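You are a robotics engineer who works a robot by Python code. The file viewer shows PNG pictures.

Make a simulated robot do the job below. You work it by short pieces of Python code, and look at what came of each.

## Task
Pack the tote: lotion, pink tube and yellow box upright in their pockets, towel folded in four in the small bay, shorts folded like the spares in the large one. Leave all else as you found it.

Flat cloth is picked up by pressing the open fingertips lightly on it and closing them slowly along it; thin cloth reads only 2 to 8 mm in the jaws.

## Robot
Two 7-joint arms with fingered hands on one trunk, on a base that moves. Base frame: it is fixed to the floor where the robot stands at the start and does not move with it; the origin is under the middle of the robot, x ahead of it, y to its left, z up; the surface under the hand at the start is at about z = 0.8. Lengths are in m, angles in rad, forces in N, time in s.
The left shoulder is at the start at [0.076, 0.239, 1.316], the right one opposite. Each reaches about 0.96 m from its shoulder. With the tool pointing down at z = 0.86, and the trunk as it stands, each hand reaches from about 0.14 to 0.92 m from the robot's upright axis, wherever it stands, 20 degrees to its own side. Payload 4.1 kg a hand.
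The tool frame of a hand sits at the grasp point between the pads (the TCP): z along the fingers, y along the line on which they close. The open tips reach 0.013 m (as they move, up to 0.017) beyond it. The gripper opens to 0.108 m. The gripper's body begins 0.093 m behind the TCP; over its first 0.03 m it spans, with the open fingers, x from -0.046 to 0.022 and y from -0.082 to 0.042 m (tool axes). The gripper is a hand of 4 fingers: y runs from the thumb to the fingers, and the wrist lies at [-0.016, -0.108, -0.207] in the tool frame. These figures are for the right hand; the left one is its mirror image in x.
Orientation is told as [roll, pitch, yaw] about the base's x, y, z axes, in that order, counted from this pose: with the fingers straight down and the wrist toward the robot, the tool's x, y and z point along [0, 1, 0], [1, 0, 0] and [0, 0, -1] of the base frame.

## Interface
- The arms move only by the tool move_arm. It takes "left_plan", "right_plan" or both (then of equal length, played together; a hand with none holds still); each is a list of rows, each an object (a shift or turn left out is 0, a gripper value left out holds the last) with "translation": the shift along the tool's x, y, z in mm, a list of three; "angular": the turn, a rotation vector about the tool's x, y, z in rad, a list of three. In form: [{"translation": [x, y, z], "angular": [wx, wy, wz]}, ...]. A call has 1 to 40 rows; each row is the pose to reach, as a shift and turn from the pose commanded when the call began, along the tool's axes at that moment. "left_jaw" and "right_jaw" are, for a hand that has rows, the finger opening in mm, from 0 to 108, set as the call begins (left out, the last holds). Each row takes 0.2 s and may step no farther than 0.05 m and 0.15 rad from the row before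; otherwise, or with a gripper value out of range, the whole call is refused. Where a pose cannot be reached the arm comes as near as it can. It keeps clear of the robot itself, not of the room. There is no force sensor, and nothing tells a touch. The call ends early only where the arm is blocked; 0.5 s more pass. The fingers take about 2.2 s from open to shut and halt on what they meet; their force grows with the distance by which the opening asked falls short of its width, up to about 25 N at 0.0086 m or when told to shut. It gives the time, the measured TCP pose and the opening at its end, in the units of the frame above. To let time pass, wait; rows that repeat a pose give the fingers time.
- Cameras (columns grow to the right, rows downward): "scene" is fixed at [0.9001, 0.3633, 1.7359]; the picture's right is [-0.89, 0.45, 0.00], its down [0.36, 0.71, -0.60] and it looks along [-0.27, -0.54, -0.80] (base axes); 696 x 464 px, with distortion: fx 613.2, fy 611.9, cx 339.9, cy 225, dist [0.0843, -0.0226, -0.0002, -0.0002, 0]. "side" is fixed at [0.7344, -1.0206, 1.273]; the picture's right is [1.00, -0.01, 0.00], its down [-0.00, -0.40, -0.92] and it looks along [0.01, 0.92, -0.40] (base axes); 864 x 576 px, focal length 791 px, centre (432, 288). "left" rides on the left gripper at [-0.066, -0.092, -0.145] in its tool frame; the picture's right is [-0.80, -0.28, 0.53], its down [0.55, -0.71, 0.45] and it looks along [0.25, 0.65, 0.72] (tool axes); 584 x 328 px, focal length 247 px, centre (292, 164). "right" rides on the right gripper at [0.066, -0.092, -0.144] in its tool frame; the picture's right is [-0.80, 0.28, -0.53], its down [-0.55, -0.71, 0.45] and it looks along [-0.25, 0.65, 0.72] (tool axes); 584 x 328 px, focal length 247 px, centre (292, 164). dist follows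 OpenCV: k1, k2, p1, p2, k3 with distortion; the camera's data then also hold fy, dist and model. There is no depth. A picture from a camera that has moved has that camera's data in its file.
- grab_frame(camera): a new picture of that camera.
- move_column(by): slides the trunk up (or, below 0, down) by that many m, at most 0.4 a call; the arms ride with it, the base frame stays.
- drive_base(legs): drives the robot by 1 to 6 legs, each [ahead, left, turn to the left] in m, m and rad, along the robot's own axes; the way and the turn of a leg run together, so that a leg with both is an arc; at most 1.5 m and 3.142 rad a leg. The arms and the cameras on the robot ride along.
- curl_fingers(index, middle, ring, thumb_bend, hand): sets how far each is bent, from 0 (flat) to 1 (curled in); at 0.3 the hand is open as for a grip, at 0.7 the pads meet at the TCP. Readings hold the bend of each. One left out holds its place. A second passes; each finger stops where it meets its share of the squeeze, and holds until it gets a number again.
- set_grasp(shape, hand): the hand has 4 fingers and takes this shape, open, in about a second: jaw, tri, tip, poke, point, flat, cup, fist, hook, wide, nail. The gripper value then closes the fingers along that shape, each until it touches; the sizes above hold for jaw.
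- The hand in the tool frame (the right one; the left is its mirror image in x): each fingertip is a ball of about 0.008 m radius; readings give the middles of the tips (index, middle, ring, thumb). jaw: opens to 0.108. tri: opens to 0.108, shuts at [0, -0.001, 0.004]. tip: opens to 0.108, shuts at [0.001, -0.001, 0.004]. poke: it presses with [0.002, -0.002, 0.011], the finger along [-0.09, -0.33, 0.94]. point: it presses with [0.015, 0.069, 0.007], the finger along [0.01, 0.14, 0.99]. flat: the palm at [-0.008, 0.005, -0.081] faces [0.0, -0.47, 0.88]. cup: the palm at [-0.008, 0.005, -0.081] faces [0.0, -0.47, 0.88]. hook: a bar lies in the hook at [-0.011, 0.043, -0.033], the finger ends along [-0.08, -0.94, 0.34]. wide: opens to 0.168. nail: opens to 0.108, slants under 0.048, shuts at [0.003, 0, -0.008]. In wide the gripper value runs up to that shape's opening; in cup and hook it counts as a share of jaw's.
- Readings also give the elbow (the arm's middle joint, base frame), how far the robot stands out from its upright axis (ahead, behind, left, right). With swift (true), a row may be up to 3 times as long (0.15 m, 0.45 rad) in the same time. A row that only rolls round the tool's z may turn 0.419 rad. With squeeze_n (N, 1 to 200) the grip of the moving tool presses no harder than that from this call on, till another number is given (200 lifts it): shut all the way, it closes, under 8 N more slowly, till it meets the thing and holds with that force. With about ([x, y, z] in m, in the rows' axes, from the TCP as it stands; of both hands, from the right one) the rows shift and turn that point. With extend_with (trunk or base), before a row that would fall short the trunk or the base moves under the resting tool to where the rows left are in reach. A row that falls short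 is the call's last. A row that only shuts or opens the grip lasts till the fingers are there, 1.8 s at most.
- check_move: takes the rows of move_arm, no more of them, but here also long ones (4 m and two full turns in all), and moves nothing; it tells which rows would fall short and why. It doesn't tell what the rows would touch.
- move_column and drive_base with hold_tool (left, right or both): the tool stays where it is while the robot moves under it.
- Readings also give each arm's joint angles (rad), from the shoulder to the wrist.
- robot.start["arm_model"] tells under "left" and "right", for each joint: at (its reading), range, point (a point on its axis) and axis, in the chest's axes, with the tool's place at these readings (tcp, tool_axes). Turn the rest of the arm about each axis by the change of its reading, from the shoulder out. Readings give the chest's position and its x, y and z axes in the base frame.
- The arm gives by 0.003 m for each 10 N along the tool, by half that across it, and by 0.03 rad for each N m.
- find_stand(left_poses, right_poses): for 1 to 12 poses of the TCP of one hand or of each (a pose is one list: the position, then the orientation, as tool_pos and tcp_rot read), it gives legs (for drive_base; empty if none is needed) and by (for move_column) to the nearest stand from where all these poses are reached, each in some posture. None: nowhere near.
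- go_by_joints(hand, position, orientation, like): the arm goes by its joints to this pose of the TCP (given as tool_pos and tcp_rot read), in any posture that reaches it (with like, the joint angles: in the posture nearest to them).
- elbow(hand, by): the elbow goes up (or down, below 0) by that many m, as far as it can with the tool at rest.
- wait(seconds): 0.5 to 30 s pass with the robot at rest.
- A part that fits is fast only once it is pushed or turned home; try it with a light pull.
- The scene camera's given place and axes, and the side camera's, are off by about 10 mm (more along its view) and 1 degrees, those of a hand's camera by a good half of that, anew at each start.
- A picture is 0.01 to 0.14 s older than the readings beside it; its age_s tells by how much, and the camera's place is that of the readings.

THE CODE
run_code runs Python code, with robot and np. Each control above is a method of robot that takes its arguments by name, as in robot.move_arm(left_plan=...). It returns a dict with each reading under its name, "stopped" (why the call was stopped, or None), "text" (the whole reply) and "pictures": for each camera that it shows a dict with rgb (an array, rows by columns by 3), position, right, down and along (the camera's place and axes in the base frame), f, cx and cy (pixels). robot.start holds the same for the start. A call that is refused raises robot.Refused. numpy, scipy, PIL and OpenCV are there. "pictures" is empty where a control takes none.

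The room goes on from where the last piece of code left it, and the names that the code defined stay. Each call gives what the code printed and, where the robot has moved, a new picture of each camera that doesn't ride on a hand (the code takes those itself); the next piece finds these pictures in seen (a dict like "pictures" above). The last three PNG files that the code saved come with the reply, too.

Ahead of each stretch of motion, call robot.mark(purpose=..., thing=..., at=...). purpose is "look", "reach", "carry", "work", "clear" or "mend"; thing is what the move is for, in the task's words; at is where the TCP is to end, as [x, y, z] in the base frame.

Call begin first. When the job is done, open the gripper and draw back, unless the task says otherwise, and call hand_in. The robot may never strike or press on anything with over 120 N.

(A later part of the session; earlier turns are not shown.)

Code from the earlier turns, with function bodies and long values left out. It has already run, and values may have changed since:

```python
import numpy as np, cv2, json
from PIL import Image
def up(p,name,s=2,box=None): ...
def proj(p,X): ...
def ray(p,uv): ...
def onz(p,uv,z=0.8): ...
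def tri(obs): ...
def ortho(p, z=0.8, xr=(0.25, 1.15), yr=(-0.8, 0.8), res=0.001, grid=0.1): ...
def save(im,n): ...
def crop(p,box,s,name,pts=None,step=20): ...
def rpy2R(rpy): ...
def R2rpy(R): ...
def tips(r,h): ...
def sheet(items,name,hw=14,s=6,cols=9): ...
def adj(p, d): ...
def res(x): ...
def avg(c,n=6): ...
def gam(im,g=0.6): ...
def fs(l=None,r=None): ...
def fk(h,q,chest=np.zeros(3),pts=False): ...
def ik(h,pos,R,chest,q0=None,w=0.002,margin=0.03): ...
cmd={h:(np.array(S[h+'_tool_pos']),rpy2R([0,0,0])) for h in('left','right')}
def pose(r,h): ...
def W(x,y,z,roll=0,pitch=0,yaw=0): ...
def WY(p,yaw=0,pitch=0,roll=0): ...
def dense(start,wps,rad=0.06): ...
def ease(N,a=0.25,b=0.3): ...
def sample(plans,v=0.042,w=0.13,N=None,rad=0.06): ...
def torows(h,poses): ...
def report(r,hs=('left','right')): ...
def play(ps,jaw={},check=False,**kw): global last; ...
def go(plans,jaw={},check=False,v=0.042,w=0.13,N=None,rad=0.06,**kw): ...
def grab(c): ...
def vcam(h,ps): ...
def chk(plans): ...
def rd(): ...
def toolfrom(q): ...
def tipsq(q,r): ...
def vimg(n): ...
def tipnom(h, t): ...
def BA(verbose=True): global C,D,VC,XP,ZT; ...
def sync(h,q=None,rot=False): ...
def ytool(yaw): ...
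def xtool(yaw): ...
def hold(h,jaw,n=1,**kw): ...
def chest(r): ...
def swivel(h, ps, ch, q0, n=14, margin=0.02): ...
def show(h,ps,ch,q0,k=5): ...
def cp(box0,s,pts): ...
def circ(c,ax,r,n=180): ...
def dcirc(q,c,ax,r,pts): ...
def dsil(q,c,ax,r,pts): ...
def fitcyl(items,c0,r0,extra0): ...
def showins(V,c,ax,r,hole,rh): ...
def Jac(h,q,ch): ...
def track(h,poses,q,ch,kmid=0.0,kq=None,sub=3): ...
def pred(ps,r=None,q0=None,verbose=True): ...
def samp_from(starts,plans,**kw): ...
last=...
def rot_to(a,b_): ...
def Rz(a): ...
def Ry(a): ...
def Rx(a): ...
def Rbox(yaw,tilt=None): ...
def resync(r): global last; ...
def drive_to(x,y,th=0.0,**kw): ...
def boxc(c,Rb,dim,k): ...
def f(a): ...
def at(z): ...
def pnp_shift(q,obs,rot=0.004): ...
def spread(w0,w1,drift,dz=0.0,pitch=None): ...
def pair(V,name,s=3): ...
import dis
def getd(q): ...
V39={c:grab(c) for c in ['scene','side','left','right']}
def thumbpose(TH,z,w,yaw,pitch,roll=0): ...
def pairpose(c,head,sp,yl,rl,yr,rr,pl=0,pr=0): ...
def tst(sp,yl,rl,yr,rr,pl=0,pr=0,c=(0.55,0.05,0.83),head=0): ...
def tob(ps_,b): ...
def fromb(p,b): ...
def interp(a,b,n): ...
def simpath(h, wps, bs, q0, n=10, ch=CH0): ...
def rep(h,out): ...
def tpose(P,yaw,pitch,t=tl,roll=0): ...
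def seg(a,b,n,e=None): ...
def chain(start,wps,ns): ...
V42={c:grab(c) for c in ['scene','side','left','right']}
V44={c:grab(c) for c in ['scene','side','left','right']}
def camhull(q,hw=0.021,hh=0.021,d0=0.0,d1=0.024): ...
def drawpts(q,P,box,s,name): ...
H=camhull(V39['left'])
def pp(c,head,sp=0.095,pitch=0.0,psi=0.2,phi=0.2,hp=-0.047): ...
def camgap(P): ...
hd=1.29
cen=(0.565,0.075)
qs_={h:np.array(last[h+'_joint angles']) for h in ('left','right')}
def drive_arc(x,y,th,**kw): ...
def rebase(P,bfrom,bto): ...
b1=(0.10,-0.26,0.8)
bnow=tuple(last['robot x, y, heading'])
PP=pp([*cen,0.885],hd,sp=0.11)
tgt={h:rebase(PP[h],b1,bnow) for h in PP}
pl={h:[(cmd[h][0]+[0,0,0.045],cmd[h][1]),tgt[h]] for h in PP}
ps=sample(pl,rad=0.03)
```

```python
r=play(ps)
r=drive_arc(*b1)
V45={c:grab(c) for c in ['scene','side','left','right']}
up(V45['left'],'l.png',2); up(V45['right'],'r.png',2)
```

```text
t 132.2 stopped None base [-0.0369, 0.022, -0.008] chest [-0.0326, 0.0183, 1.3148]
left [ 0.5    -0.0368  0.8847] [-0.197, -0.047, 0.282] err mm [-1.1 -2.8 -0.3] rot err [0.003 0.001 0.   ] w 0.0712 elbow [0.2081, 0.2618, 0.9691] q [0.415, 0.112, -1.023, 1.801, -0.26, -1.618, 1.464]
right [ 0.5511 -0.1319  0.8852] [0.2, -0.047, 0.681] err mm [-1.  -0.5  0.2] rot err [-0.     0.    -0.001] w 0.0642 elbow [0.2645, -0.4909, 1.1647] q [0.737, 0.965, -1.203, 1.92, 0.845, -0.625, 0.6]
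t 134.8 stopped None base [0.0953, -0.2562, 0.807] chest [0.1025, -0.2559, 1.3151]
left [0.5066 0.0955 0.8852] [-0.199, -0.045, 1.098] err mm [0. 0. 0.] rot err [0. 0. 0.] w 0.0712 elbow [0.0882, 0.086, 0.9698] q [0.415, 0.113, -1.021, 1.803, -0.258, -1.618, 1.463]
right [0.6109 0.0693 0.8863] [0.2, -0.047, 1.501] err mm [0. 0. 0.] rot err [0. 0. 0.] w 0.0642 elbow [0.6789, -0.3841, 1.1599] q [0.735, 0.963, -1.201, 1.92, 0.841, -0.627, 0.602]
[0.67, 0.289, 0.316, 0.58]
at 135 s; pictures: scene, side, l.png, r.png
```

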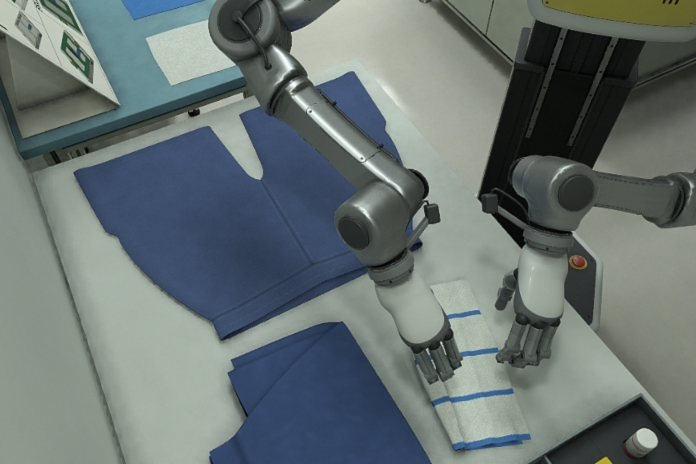

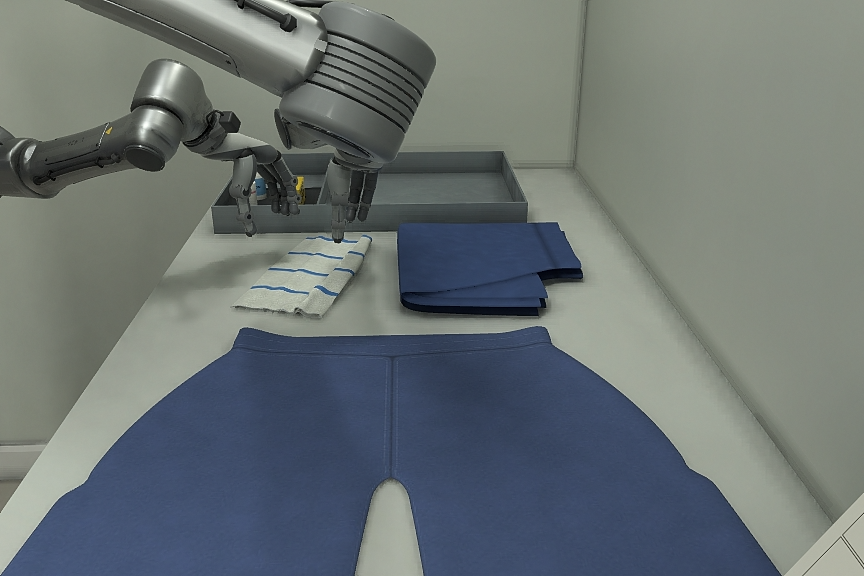

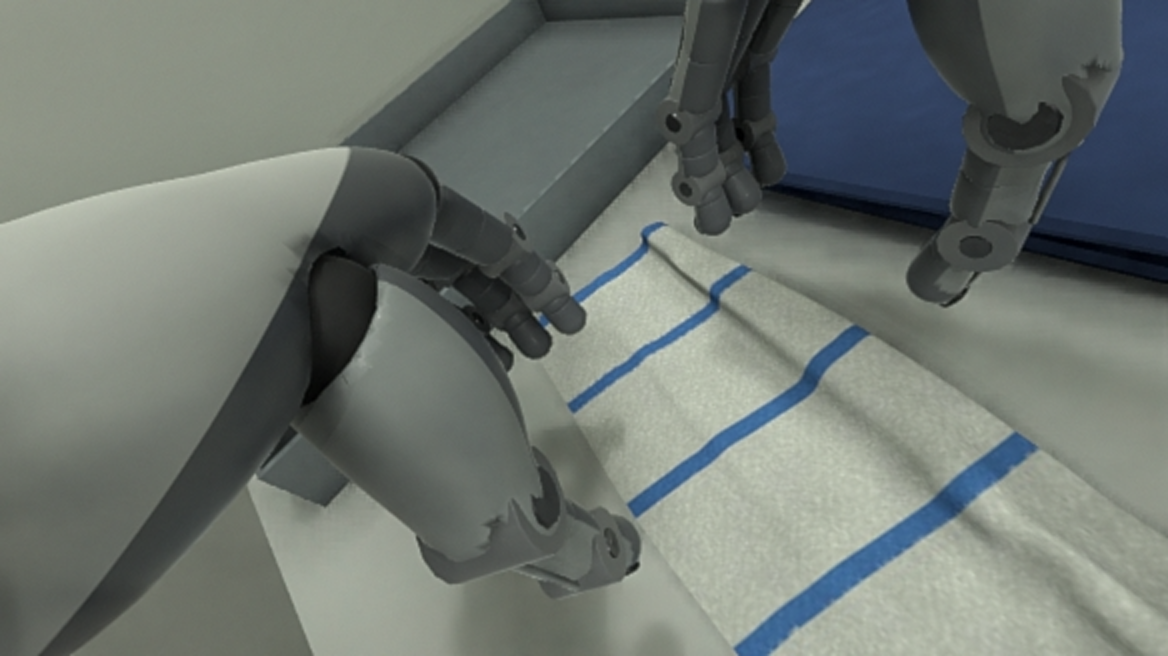

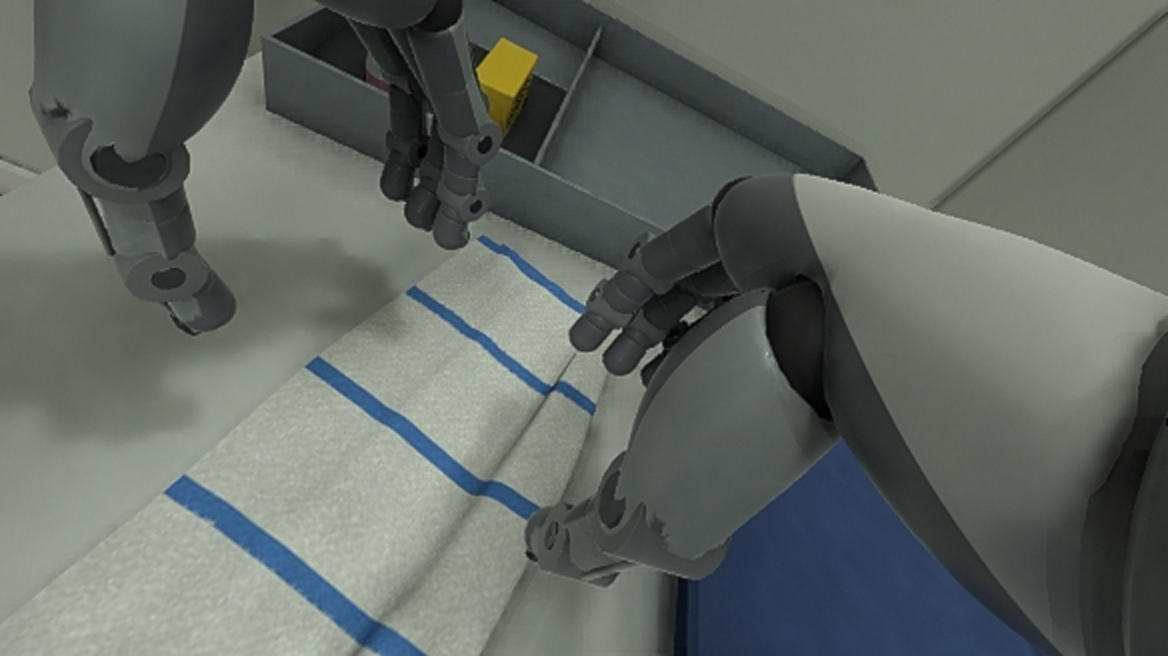

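```python
ims=[]
for c in ['scene','left','right']:
    save(ortho(V45[c],0.803,(0.44,0.68),(-0.09,0.25),0.0004,0.02),'o_%s.png'%c)
```

```text
at 135 s; pictures: o_scene.png, o_left.png, o_right.png
```

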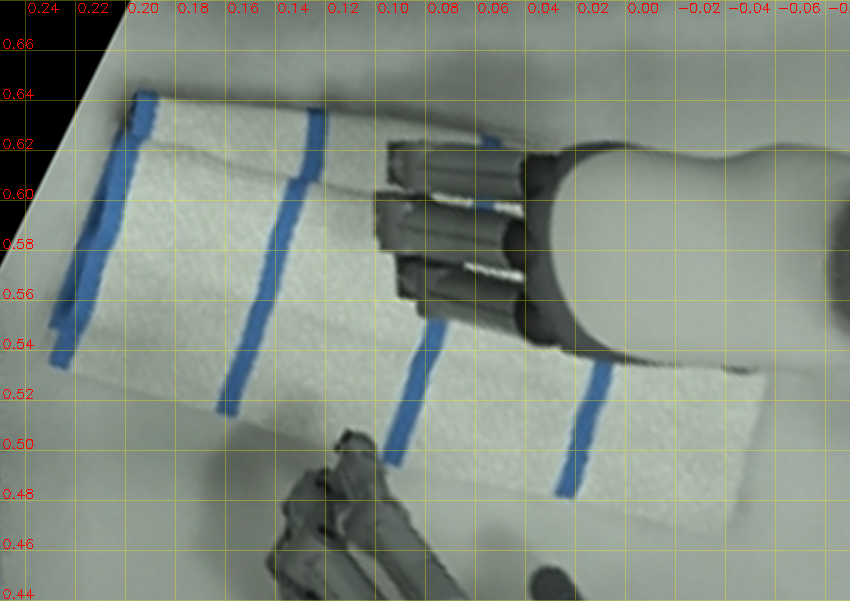

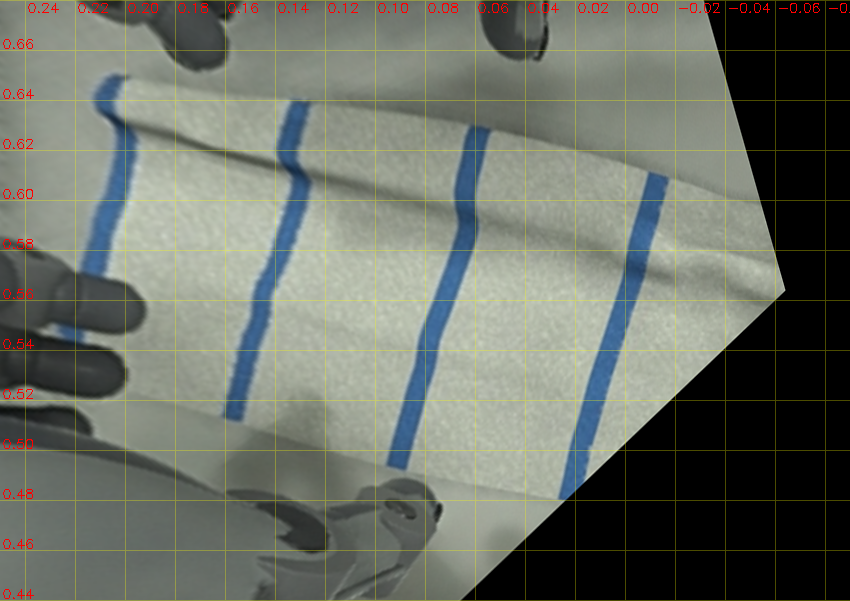

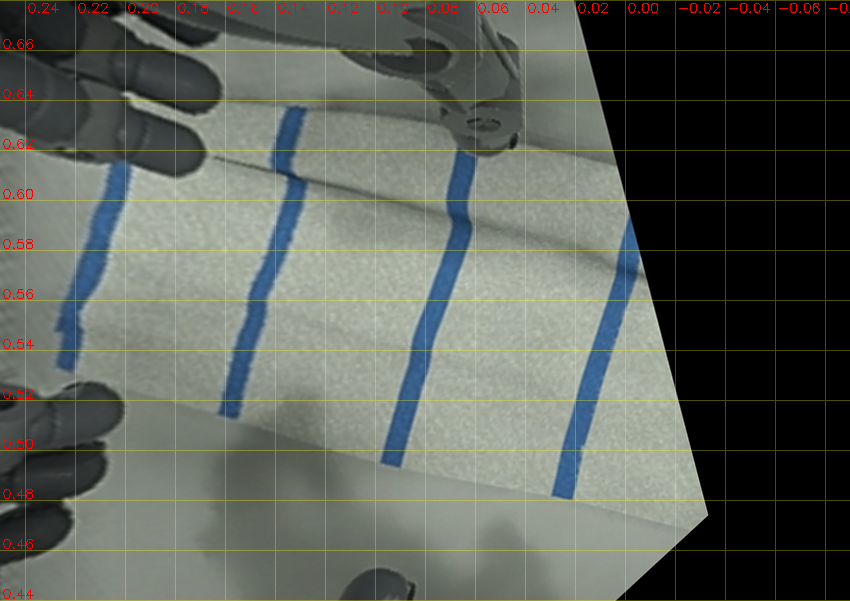

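```python
hd=1.30; cen=(0.565,0.0765)
A=pp([*cen,0.835],hd,sp=0.094); B=pp([*cen,0.8078],hd,sp=0.094)
robot.mark(purpose='reach',thing='towel',at=[cen[0],cen[1],0.81])
r=go({h:[A[h],B[h]] for h in A},jaw={'left':44,'right':44},v=0.02,rad=0.02)
print(tips(r,'left'),tips(r,'right'))
V46={c:grab(c) for c in ['scene','side','left','right']}
up(V46['left'],'l.png',2); up(V46['right'],'r.png',2)
```

```text
t 136.4 stopped None base [0.0951, -0.2561, 0.807] chest [0.0996, -0.2585, 1.3156]
left [0.5195 0.0882 0.8143] [-0.2, -0.044, 1.095] err mm [-0.2 -0.9  6.5] rot err [-0.003  0.001 -0.005] w 0.0437 elbow [0.0867, 0.0717, 0.9662] q [0.389, 0.094, -1.068, 1.593, -0.291, -1.428, 1.553]
right [0.6116 0.0639 0.8148] [0.195, -0.045, 1.502] err mm [ 1.3 -0.   7. ] rot err [-0.002 -0.005  0.002] w 0.0442 elbow [0.6603, -0.3759, 1.126] q [0.667, 0.873, -1.236, 1.758, 0.803, -0.529, 0.527]
[[0.5409 0.1101 0.8134]
 [0.5254 0.1182 0.8088]
 [0.5097 0.1254 0.8113]
 [0.5052 0.0631 0.8102]] [[0.6046 0.0936 0.8125]
 [0.6227 0.0919 0.8103]
 [0.6395 0.0922 0.8109]
 [0.6118 0.0353 0.8115]]
at 136 s; pictures: scene, side, l.png, r.png
```

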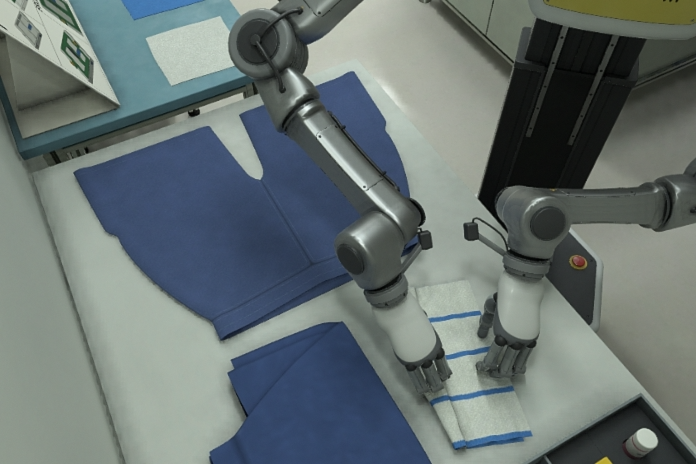

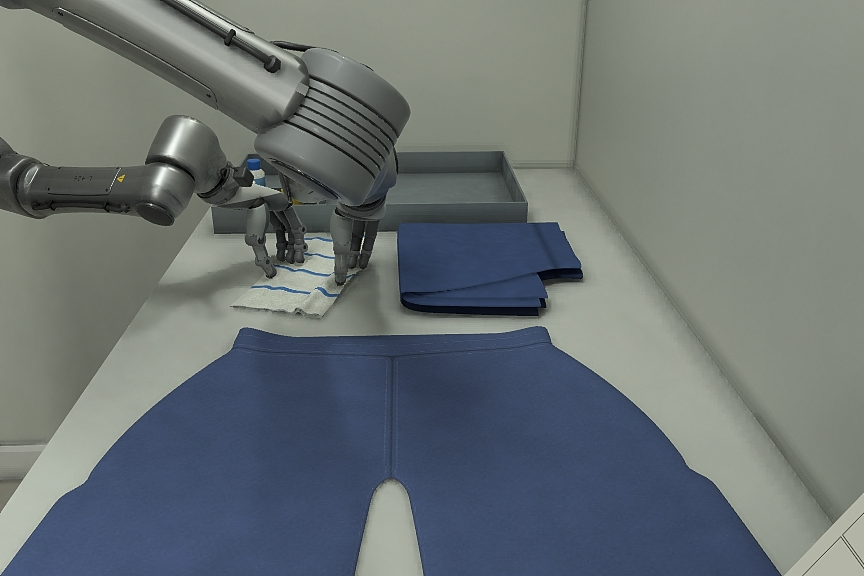

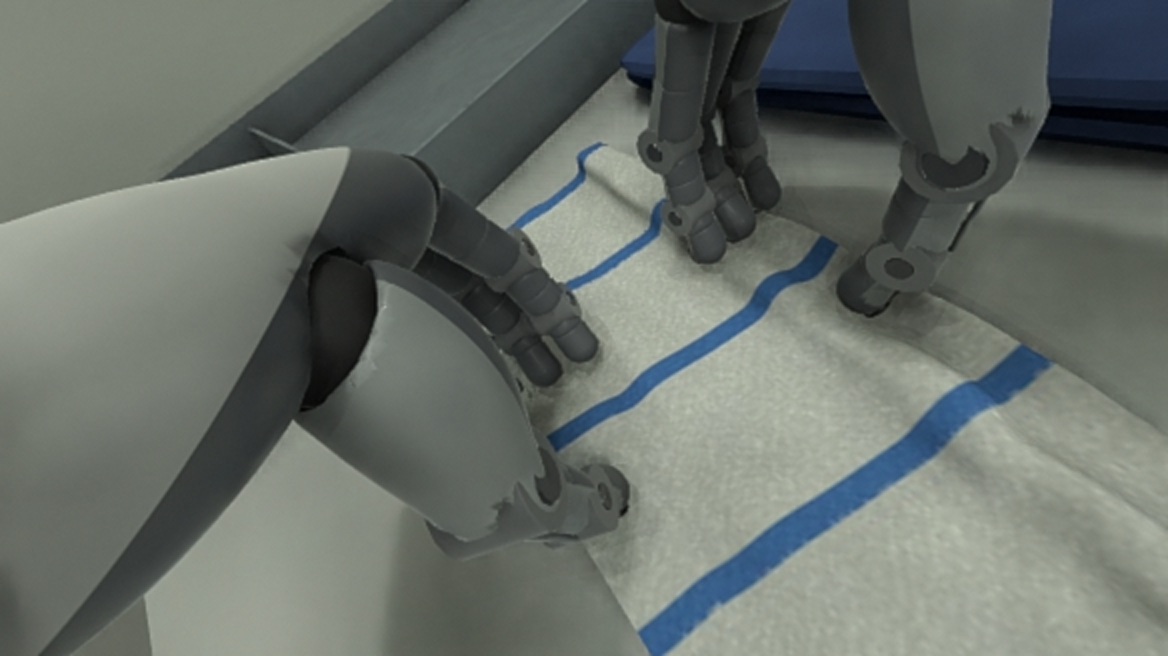

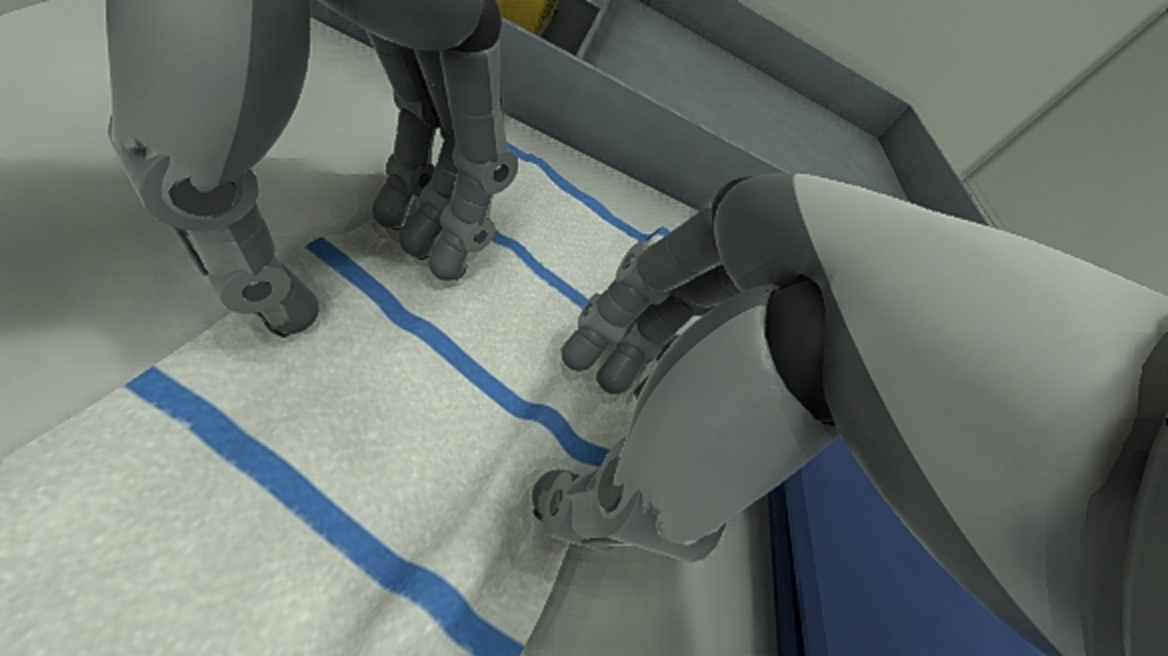

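```python
robot.mark(purpose='work',thing='towel',at=[cen[0],cen[1],0.81])
hps=[-0.055,-0.06,-0.066,-0.074,-0.084,-0.095,-0.105,-0.11,-0.11]
rows={h:[pp([*cen,0.8078],hd,sp=0.094,hp=x)[h] for x in hps] for h in ('left','right')}
r=play(rows,jaw={'left':0,'right':0},squeeze_n=7.5)
print(tips(r,'left'),tips(r,'right'))
V47={c:grab(c) for c in ['scene','side','left','right']}
up(V47['left'],'l.png',2); up(V47['right'],'r.png',2)
```

```text
t 138.7 stopped None base [0.0952, -0.2561, 0.807] chest [0.1008, -0.2591, 1.3148]
left [0.5204 0.0877 0.8147] [-0.201, -0.107, 1.101] err mm [ 0.7 -1.4  6.9] rot err [-0.003  0.     0.001] w 0.0025 elbow [0.0844, 0.0713, 0.9599] q [0.38, 0.094, -1.094, 1.578, -0.37, -1.414, 1.588]
right [0.6123 0.0622 0.8143] [0.195, -0.102, 1.503] err mm [ 2.  -1.7  6.5] rot err [-0.008 -0.004  0.002] w 0.0063 elbow [0.6565, -0.3892, 1.1199] q [0.625, 0.88, -1.21, 1.763, 0.757, -0.478, 0.524]
[[0.5279 0.0841 0.8121]
 [0.5148 0.0926 0.8102]
 [0.4968 0.1    0.8095]
 [0.5136 0.0721 0.8107]] [[0.6047 0.0625 0.8125]
 [0.6221 0.0646 0.8094]
 [0.6396 0.061  0.809 ]
 [0.6123 0.0423 0.8105]]
at 139 s; pictures: scene, side, l.png, r.png
```

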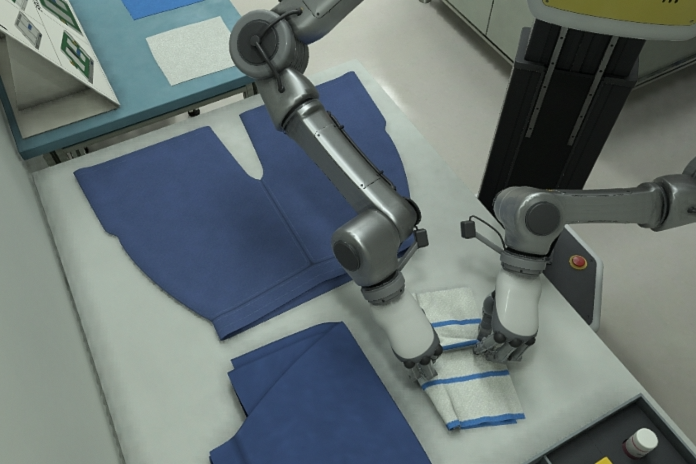

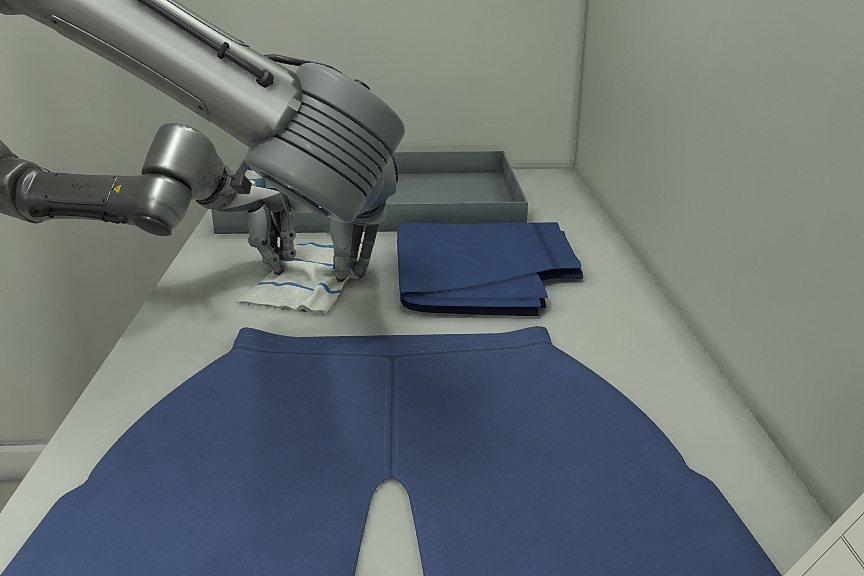

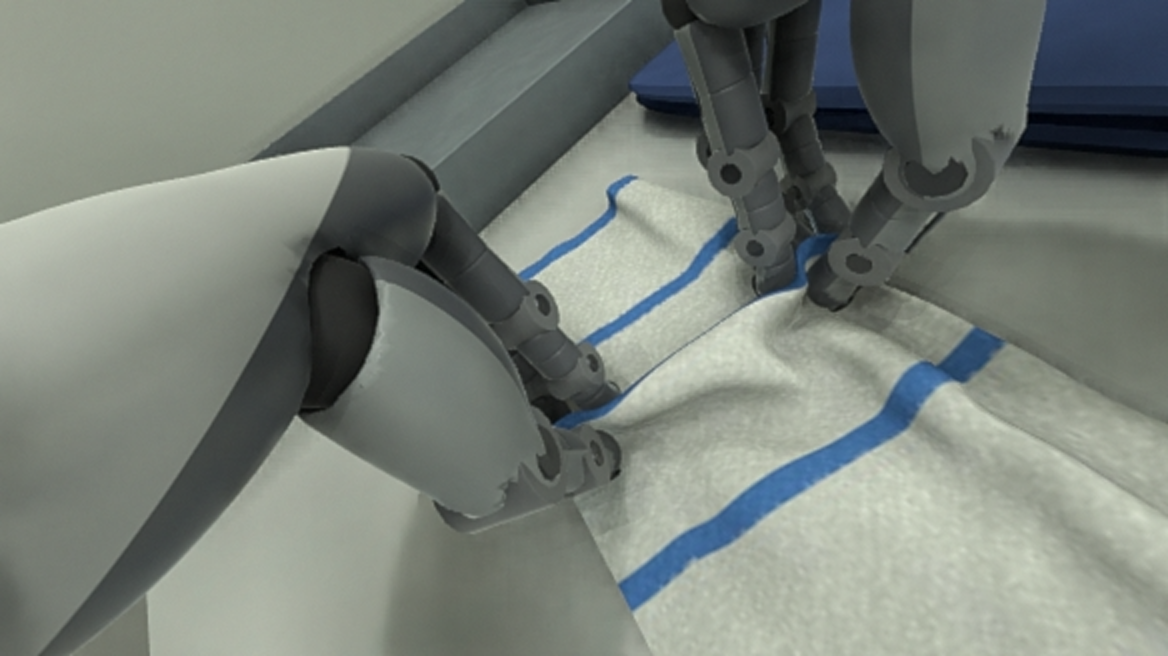

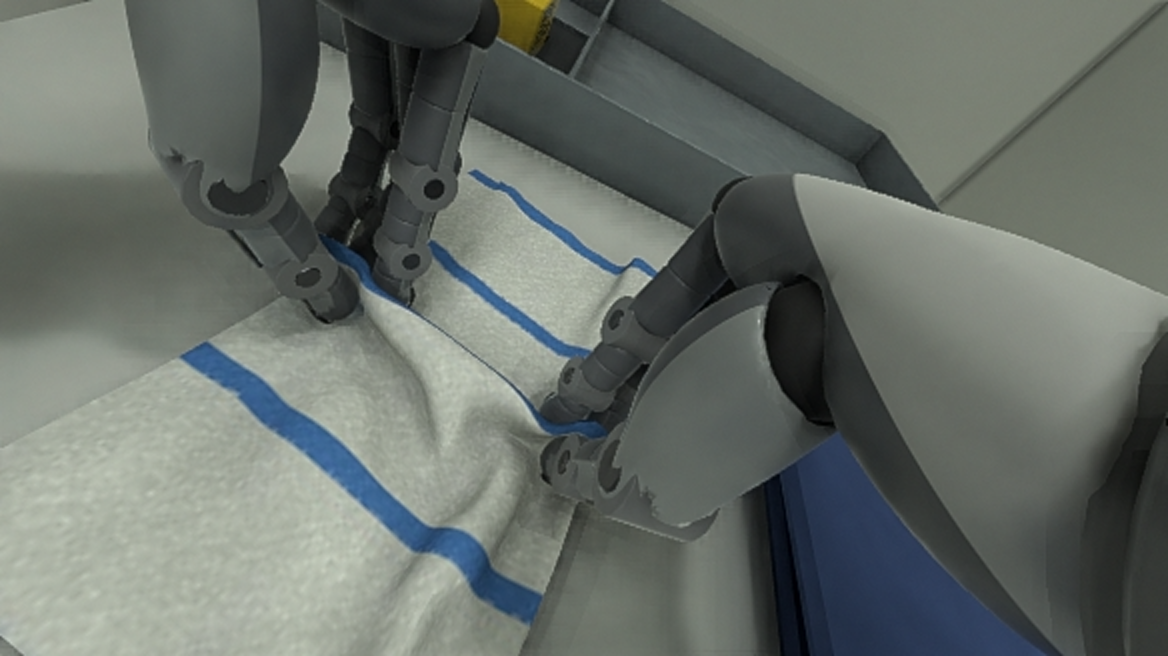

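```python
robot.mark(purpose='work',thing='towel',at=[0.555,0.075,0.86])
A=pp([0.564,0.0765,0.83],hd,sp=0.094,hp=-0.09); B=pp([0.560,0.076,0.86],hd+0.02,sp=0.094,hp=-0.07)
r=go({h:[A[h],B[h]] for h in A},v=0.016,rad=0.02,squeeze_n=15)
V48={c:grab(c) for c in ['scene','side','left','right']}
up(V48['left'],'l.png',2); up(V48['right'],'r.png',2); up(V48['side'],'d.png',5,(220,190,410,340))
```

```text
t 141.3 stopped None base [0.0952, -0.2561, 0.807] chest [0.102, -0.256, 1.3149]
left [0.5157 0.0879 0.859 ] [-0.196, -0.073, 1.118] err mm [ 1.2  0.2 -1. ] rot err [ 0.004  0.002 -0.002] w 0.0 elbow [0.0913, 0.075, 0.9677] q [0.396, 0.091, -1.051, 1.712, -0.319, -1.553, 1.515]
right [0.6057 0.0626 0.8606] [0.201, -0.074, 1.516] err mm [ 0.2 -1.7  0.6] rot err [ 0.004  0.001 -0.004] w 0.0 elbow [0.6677, -0.3912, 1.1456] q [0.675, 0.939, -1.197, 1.885, 0.801, -0.572, 0.564]
at 141 s; pictures: scene, side, l.png, r.png, d.png
```

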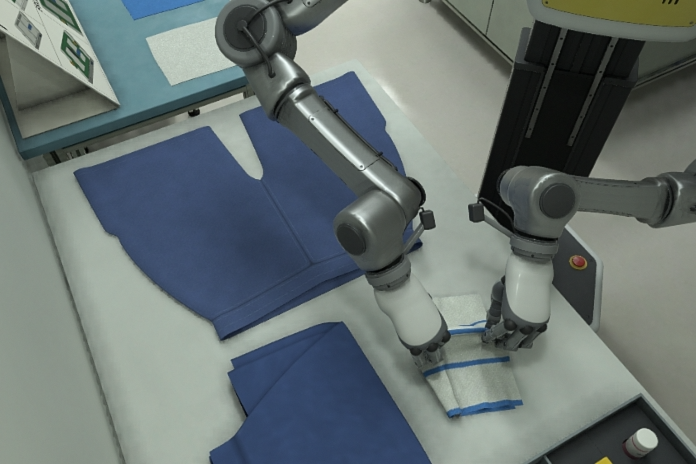

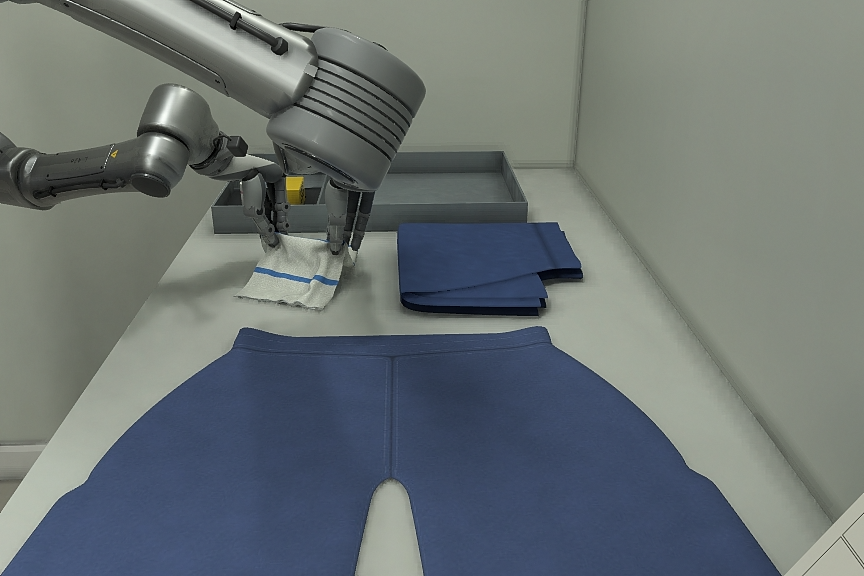

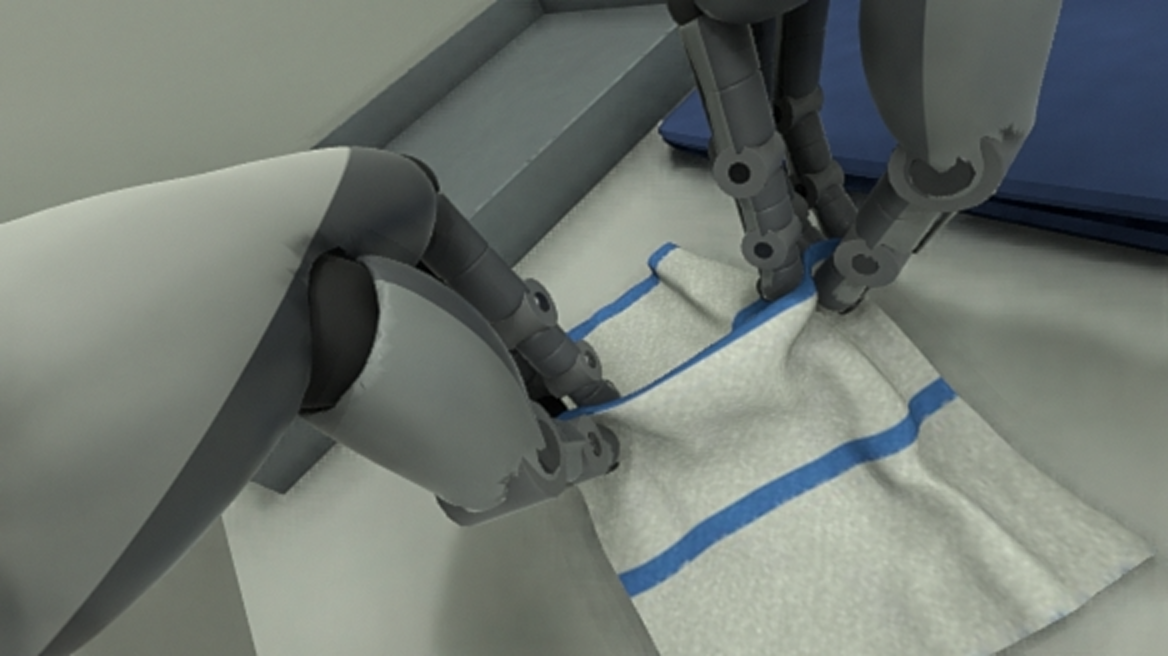

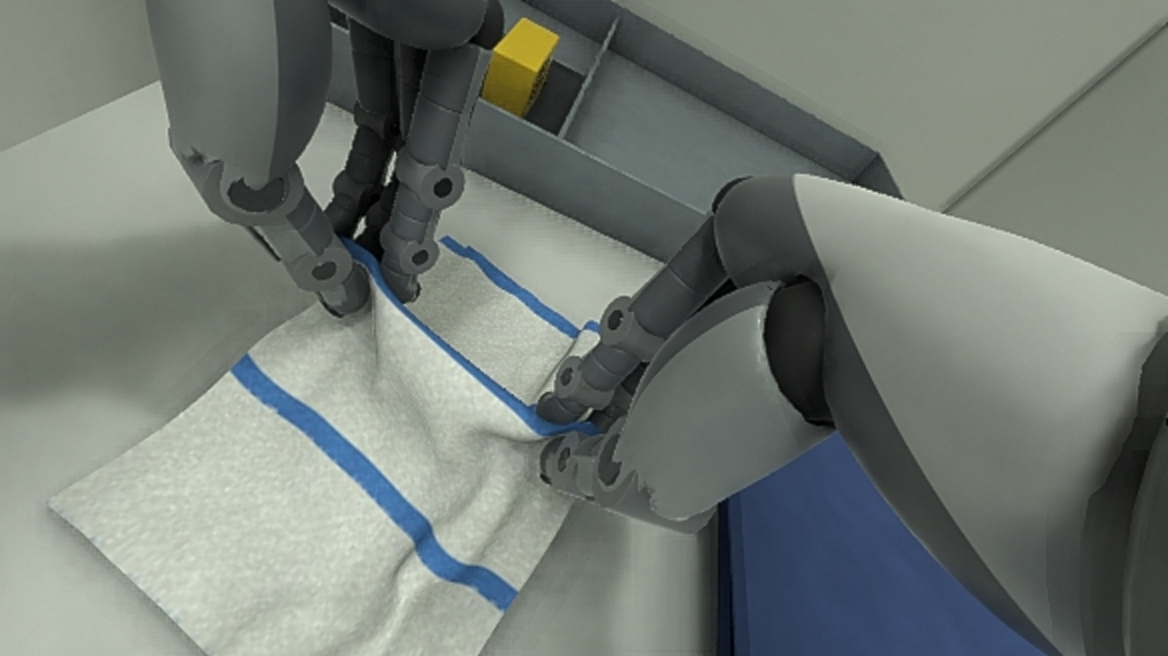

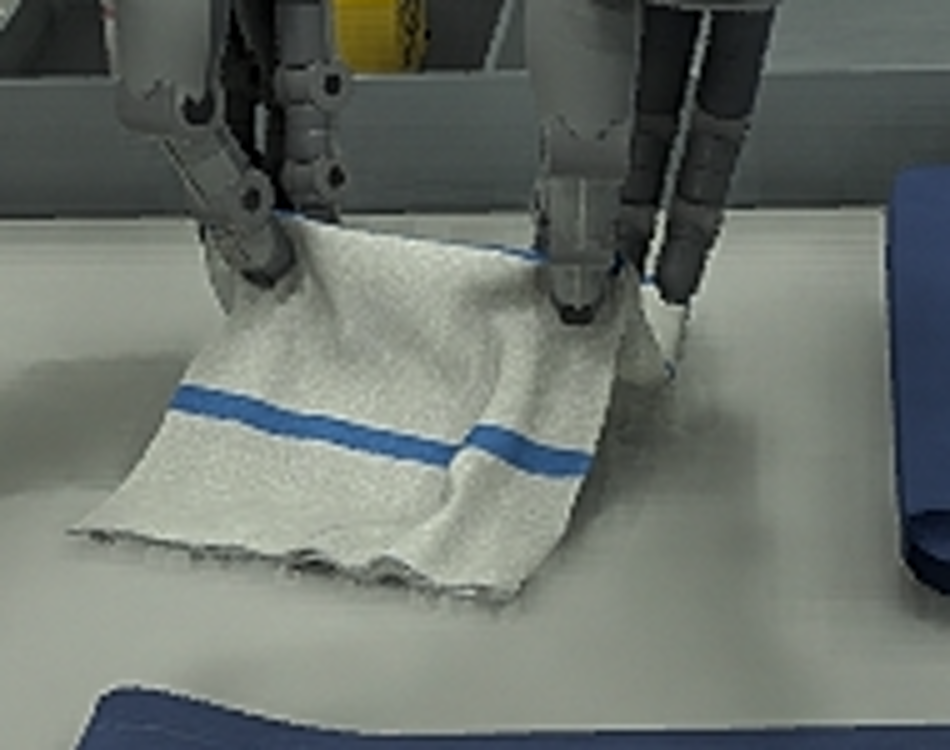

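```python
bnow=tuple(last['robot x, y, heading']); b2=(0.10,0.01,bnow[2])
T=pp([0.452,0.335,1.04],1.59,sp=0.094,pitch=-0.28)
T={h:rebase(T[h],b2,bnow) for h in T}
A=pp([0.555,0.076,0.96],hd+0.06,sp=0.094,pitch=-0.1)
ps=sample({h:[A[h],T[h]] for h in A},v=0.028,rad=0.04)
print([round(np.linalg.norm(a[0]-b[0]),3) for a,b in zip(ps['left'],ps['right'])])
robot.mark(purpose='carry',thing='towel',at=[0.452,0.335,1.04])
r=play(ps,check=True) if False else None
chk({h:ps[h] for h in ps})
```

```text
[np.float64(0.094), np.float64(0.094), np.float64(0.094), np.float64(0.094), np.float64(0.094), np.float64(0.094), np.float64(0.094), np.float64(0.094), np.float64(0.094), np.float64(0.094), np.float64(0.094)]
left hand would fall short: row 10, 11 (row 10: the arm would meet the robot's body; short by 0.014 m and 0.035 rad; the last pose is in reach with the trunk moved by 0.05 m; with extend_with the robot looks for a place from which the rows are in reach)
at 141 s; pictures: scene, side
```

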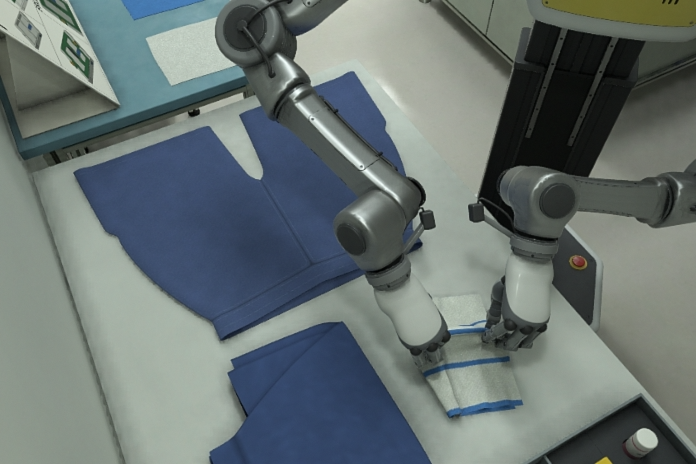

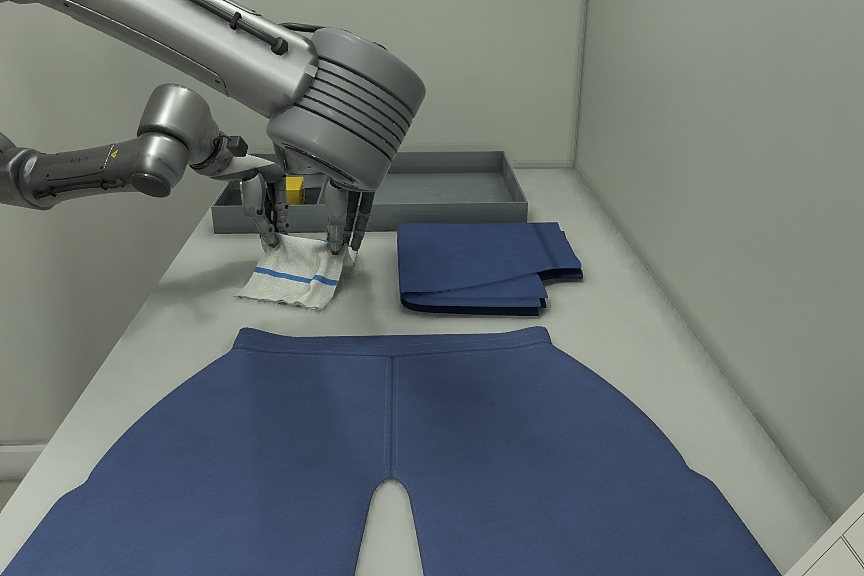

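```python
def layseq(xc=0.451,head=1.59):
    return [pp([xc,0.415,1.04],head,sp=0.094,pitch=-0.25),pp([xc,0.418,0.955],head,sp=0.094,pitch=-0.1),pp([xc,0.46,0.942],head,sp=0.094,pitch=0.0),pp([xc,0.52,0.90],head,sp=0.094,pitch=0.1),pp([xc,0.56,0.85],head,sp=0.094,pitch=0.2),pp([xc,0.565,0.82],head,sp=0.094,pitch=0.2)]
for b2 in [(0.10,0.01,0.807),(0.08,0.01,0.807),(0.08,0.03,0.85)]:
    sq=layseq()
    pl={h:[A[h]]+[rebase(s_[h],b2,bnow) for s_ in sq] for h in A}
    print(b2); chk(pl)
```

```text
(0.1, 0.01, 0.807)
every row is in reach
(0.08, 0.01, 0.807)
every row is in reach
(0.08, 0.03, 0.85)
every row is in reach
at 141 s; pictures: scene, side
```

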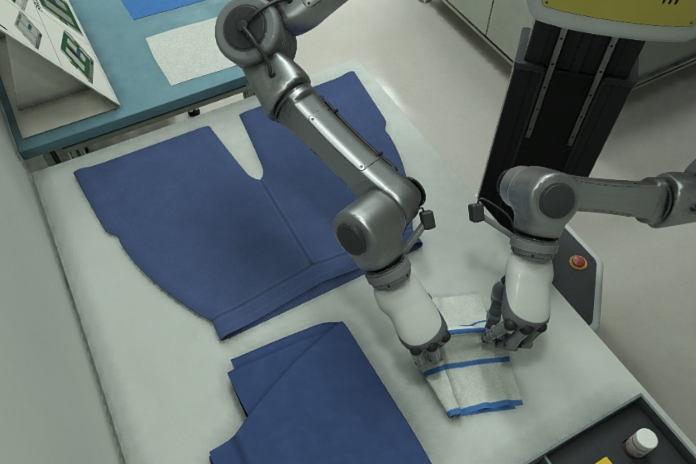

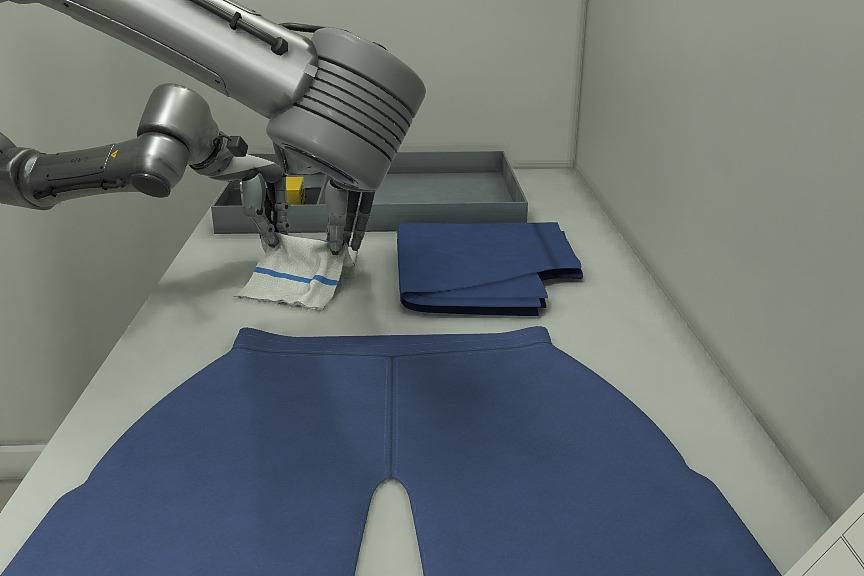

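```python
b2=(0.09,0.01,0.807)
T=layseq()[0]; T={h:rebase(T[h],b2,bnow) for h in T}
ps=sample({h:[A[h],T[h]] for h in A},v=0.028,rad=0.04)
robot.mark(purpose='carry',thing='towel',at=[0.451,0.415,1.04])
r=play(ps)
V49={c:grab(c) for c in ['scene','side','left','right']}
up(V49['left'],'l.png',2); up(V49['right'],'r.png',2); up(V49['side'],'d.png',4,(150,40,400,260))
```

```text
t 144.2 stopped None base [0.0952, -0.2561, 0.807] chest [0.1015, -0.2556, 1.3147]
left [0.4084 0.1484 1.0379] [-0.144, -0.295, 1.38] err mm [-0.8  0.4 -2.1] rot err [0.004 0.004 0.   ] w 0.0 elbow [0.1011, 0.0514, 0.9645] q [0.37, 0.017, -0.885, 2.122, -0.728, -2.016, 1.161]
right [0.5028 0.1489 1.0396] [0.147, -0.291, 1.793] err mm [-0.4 -0.9 -0.4] rot err [-0.    -0.002 -0.006] w 0.0 elbow [0.6911, -0.3242, 1.197] q [0.929, 0.897, -1.152, 2.131, 0.867, -0.651, 0.572]
at 145 s; pictures: scene, side, l.png, r.png, d.png
```

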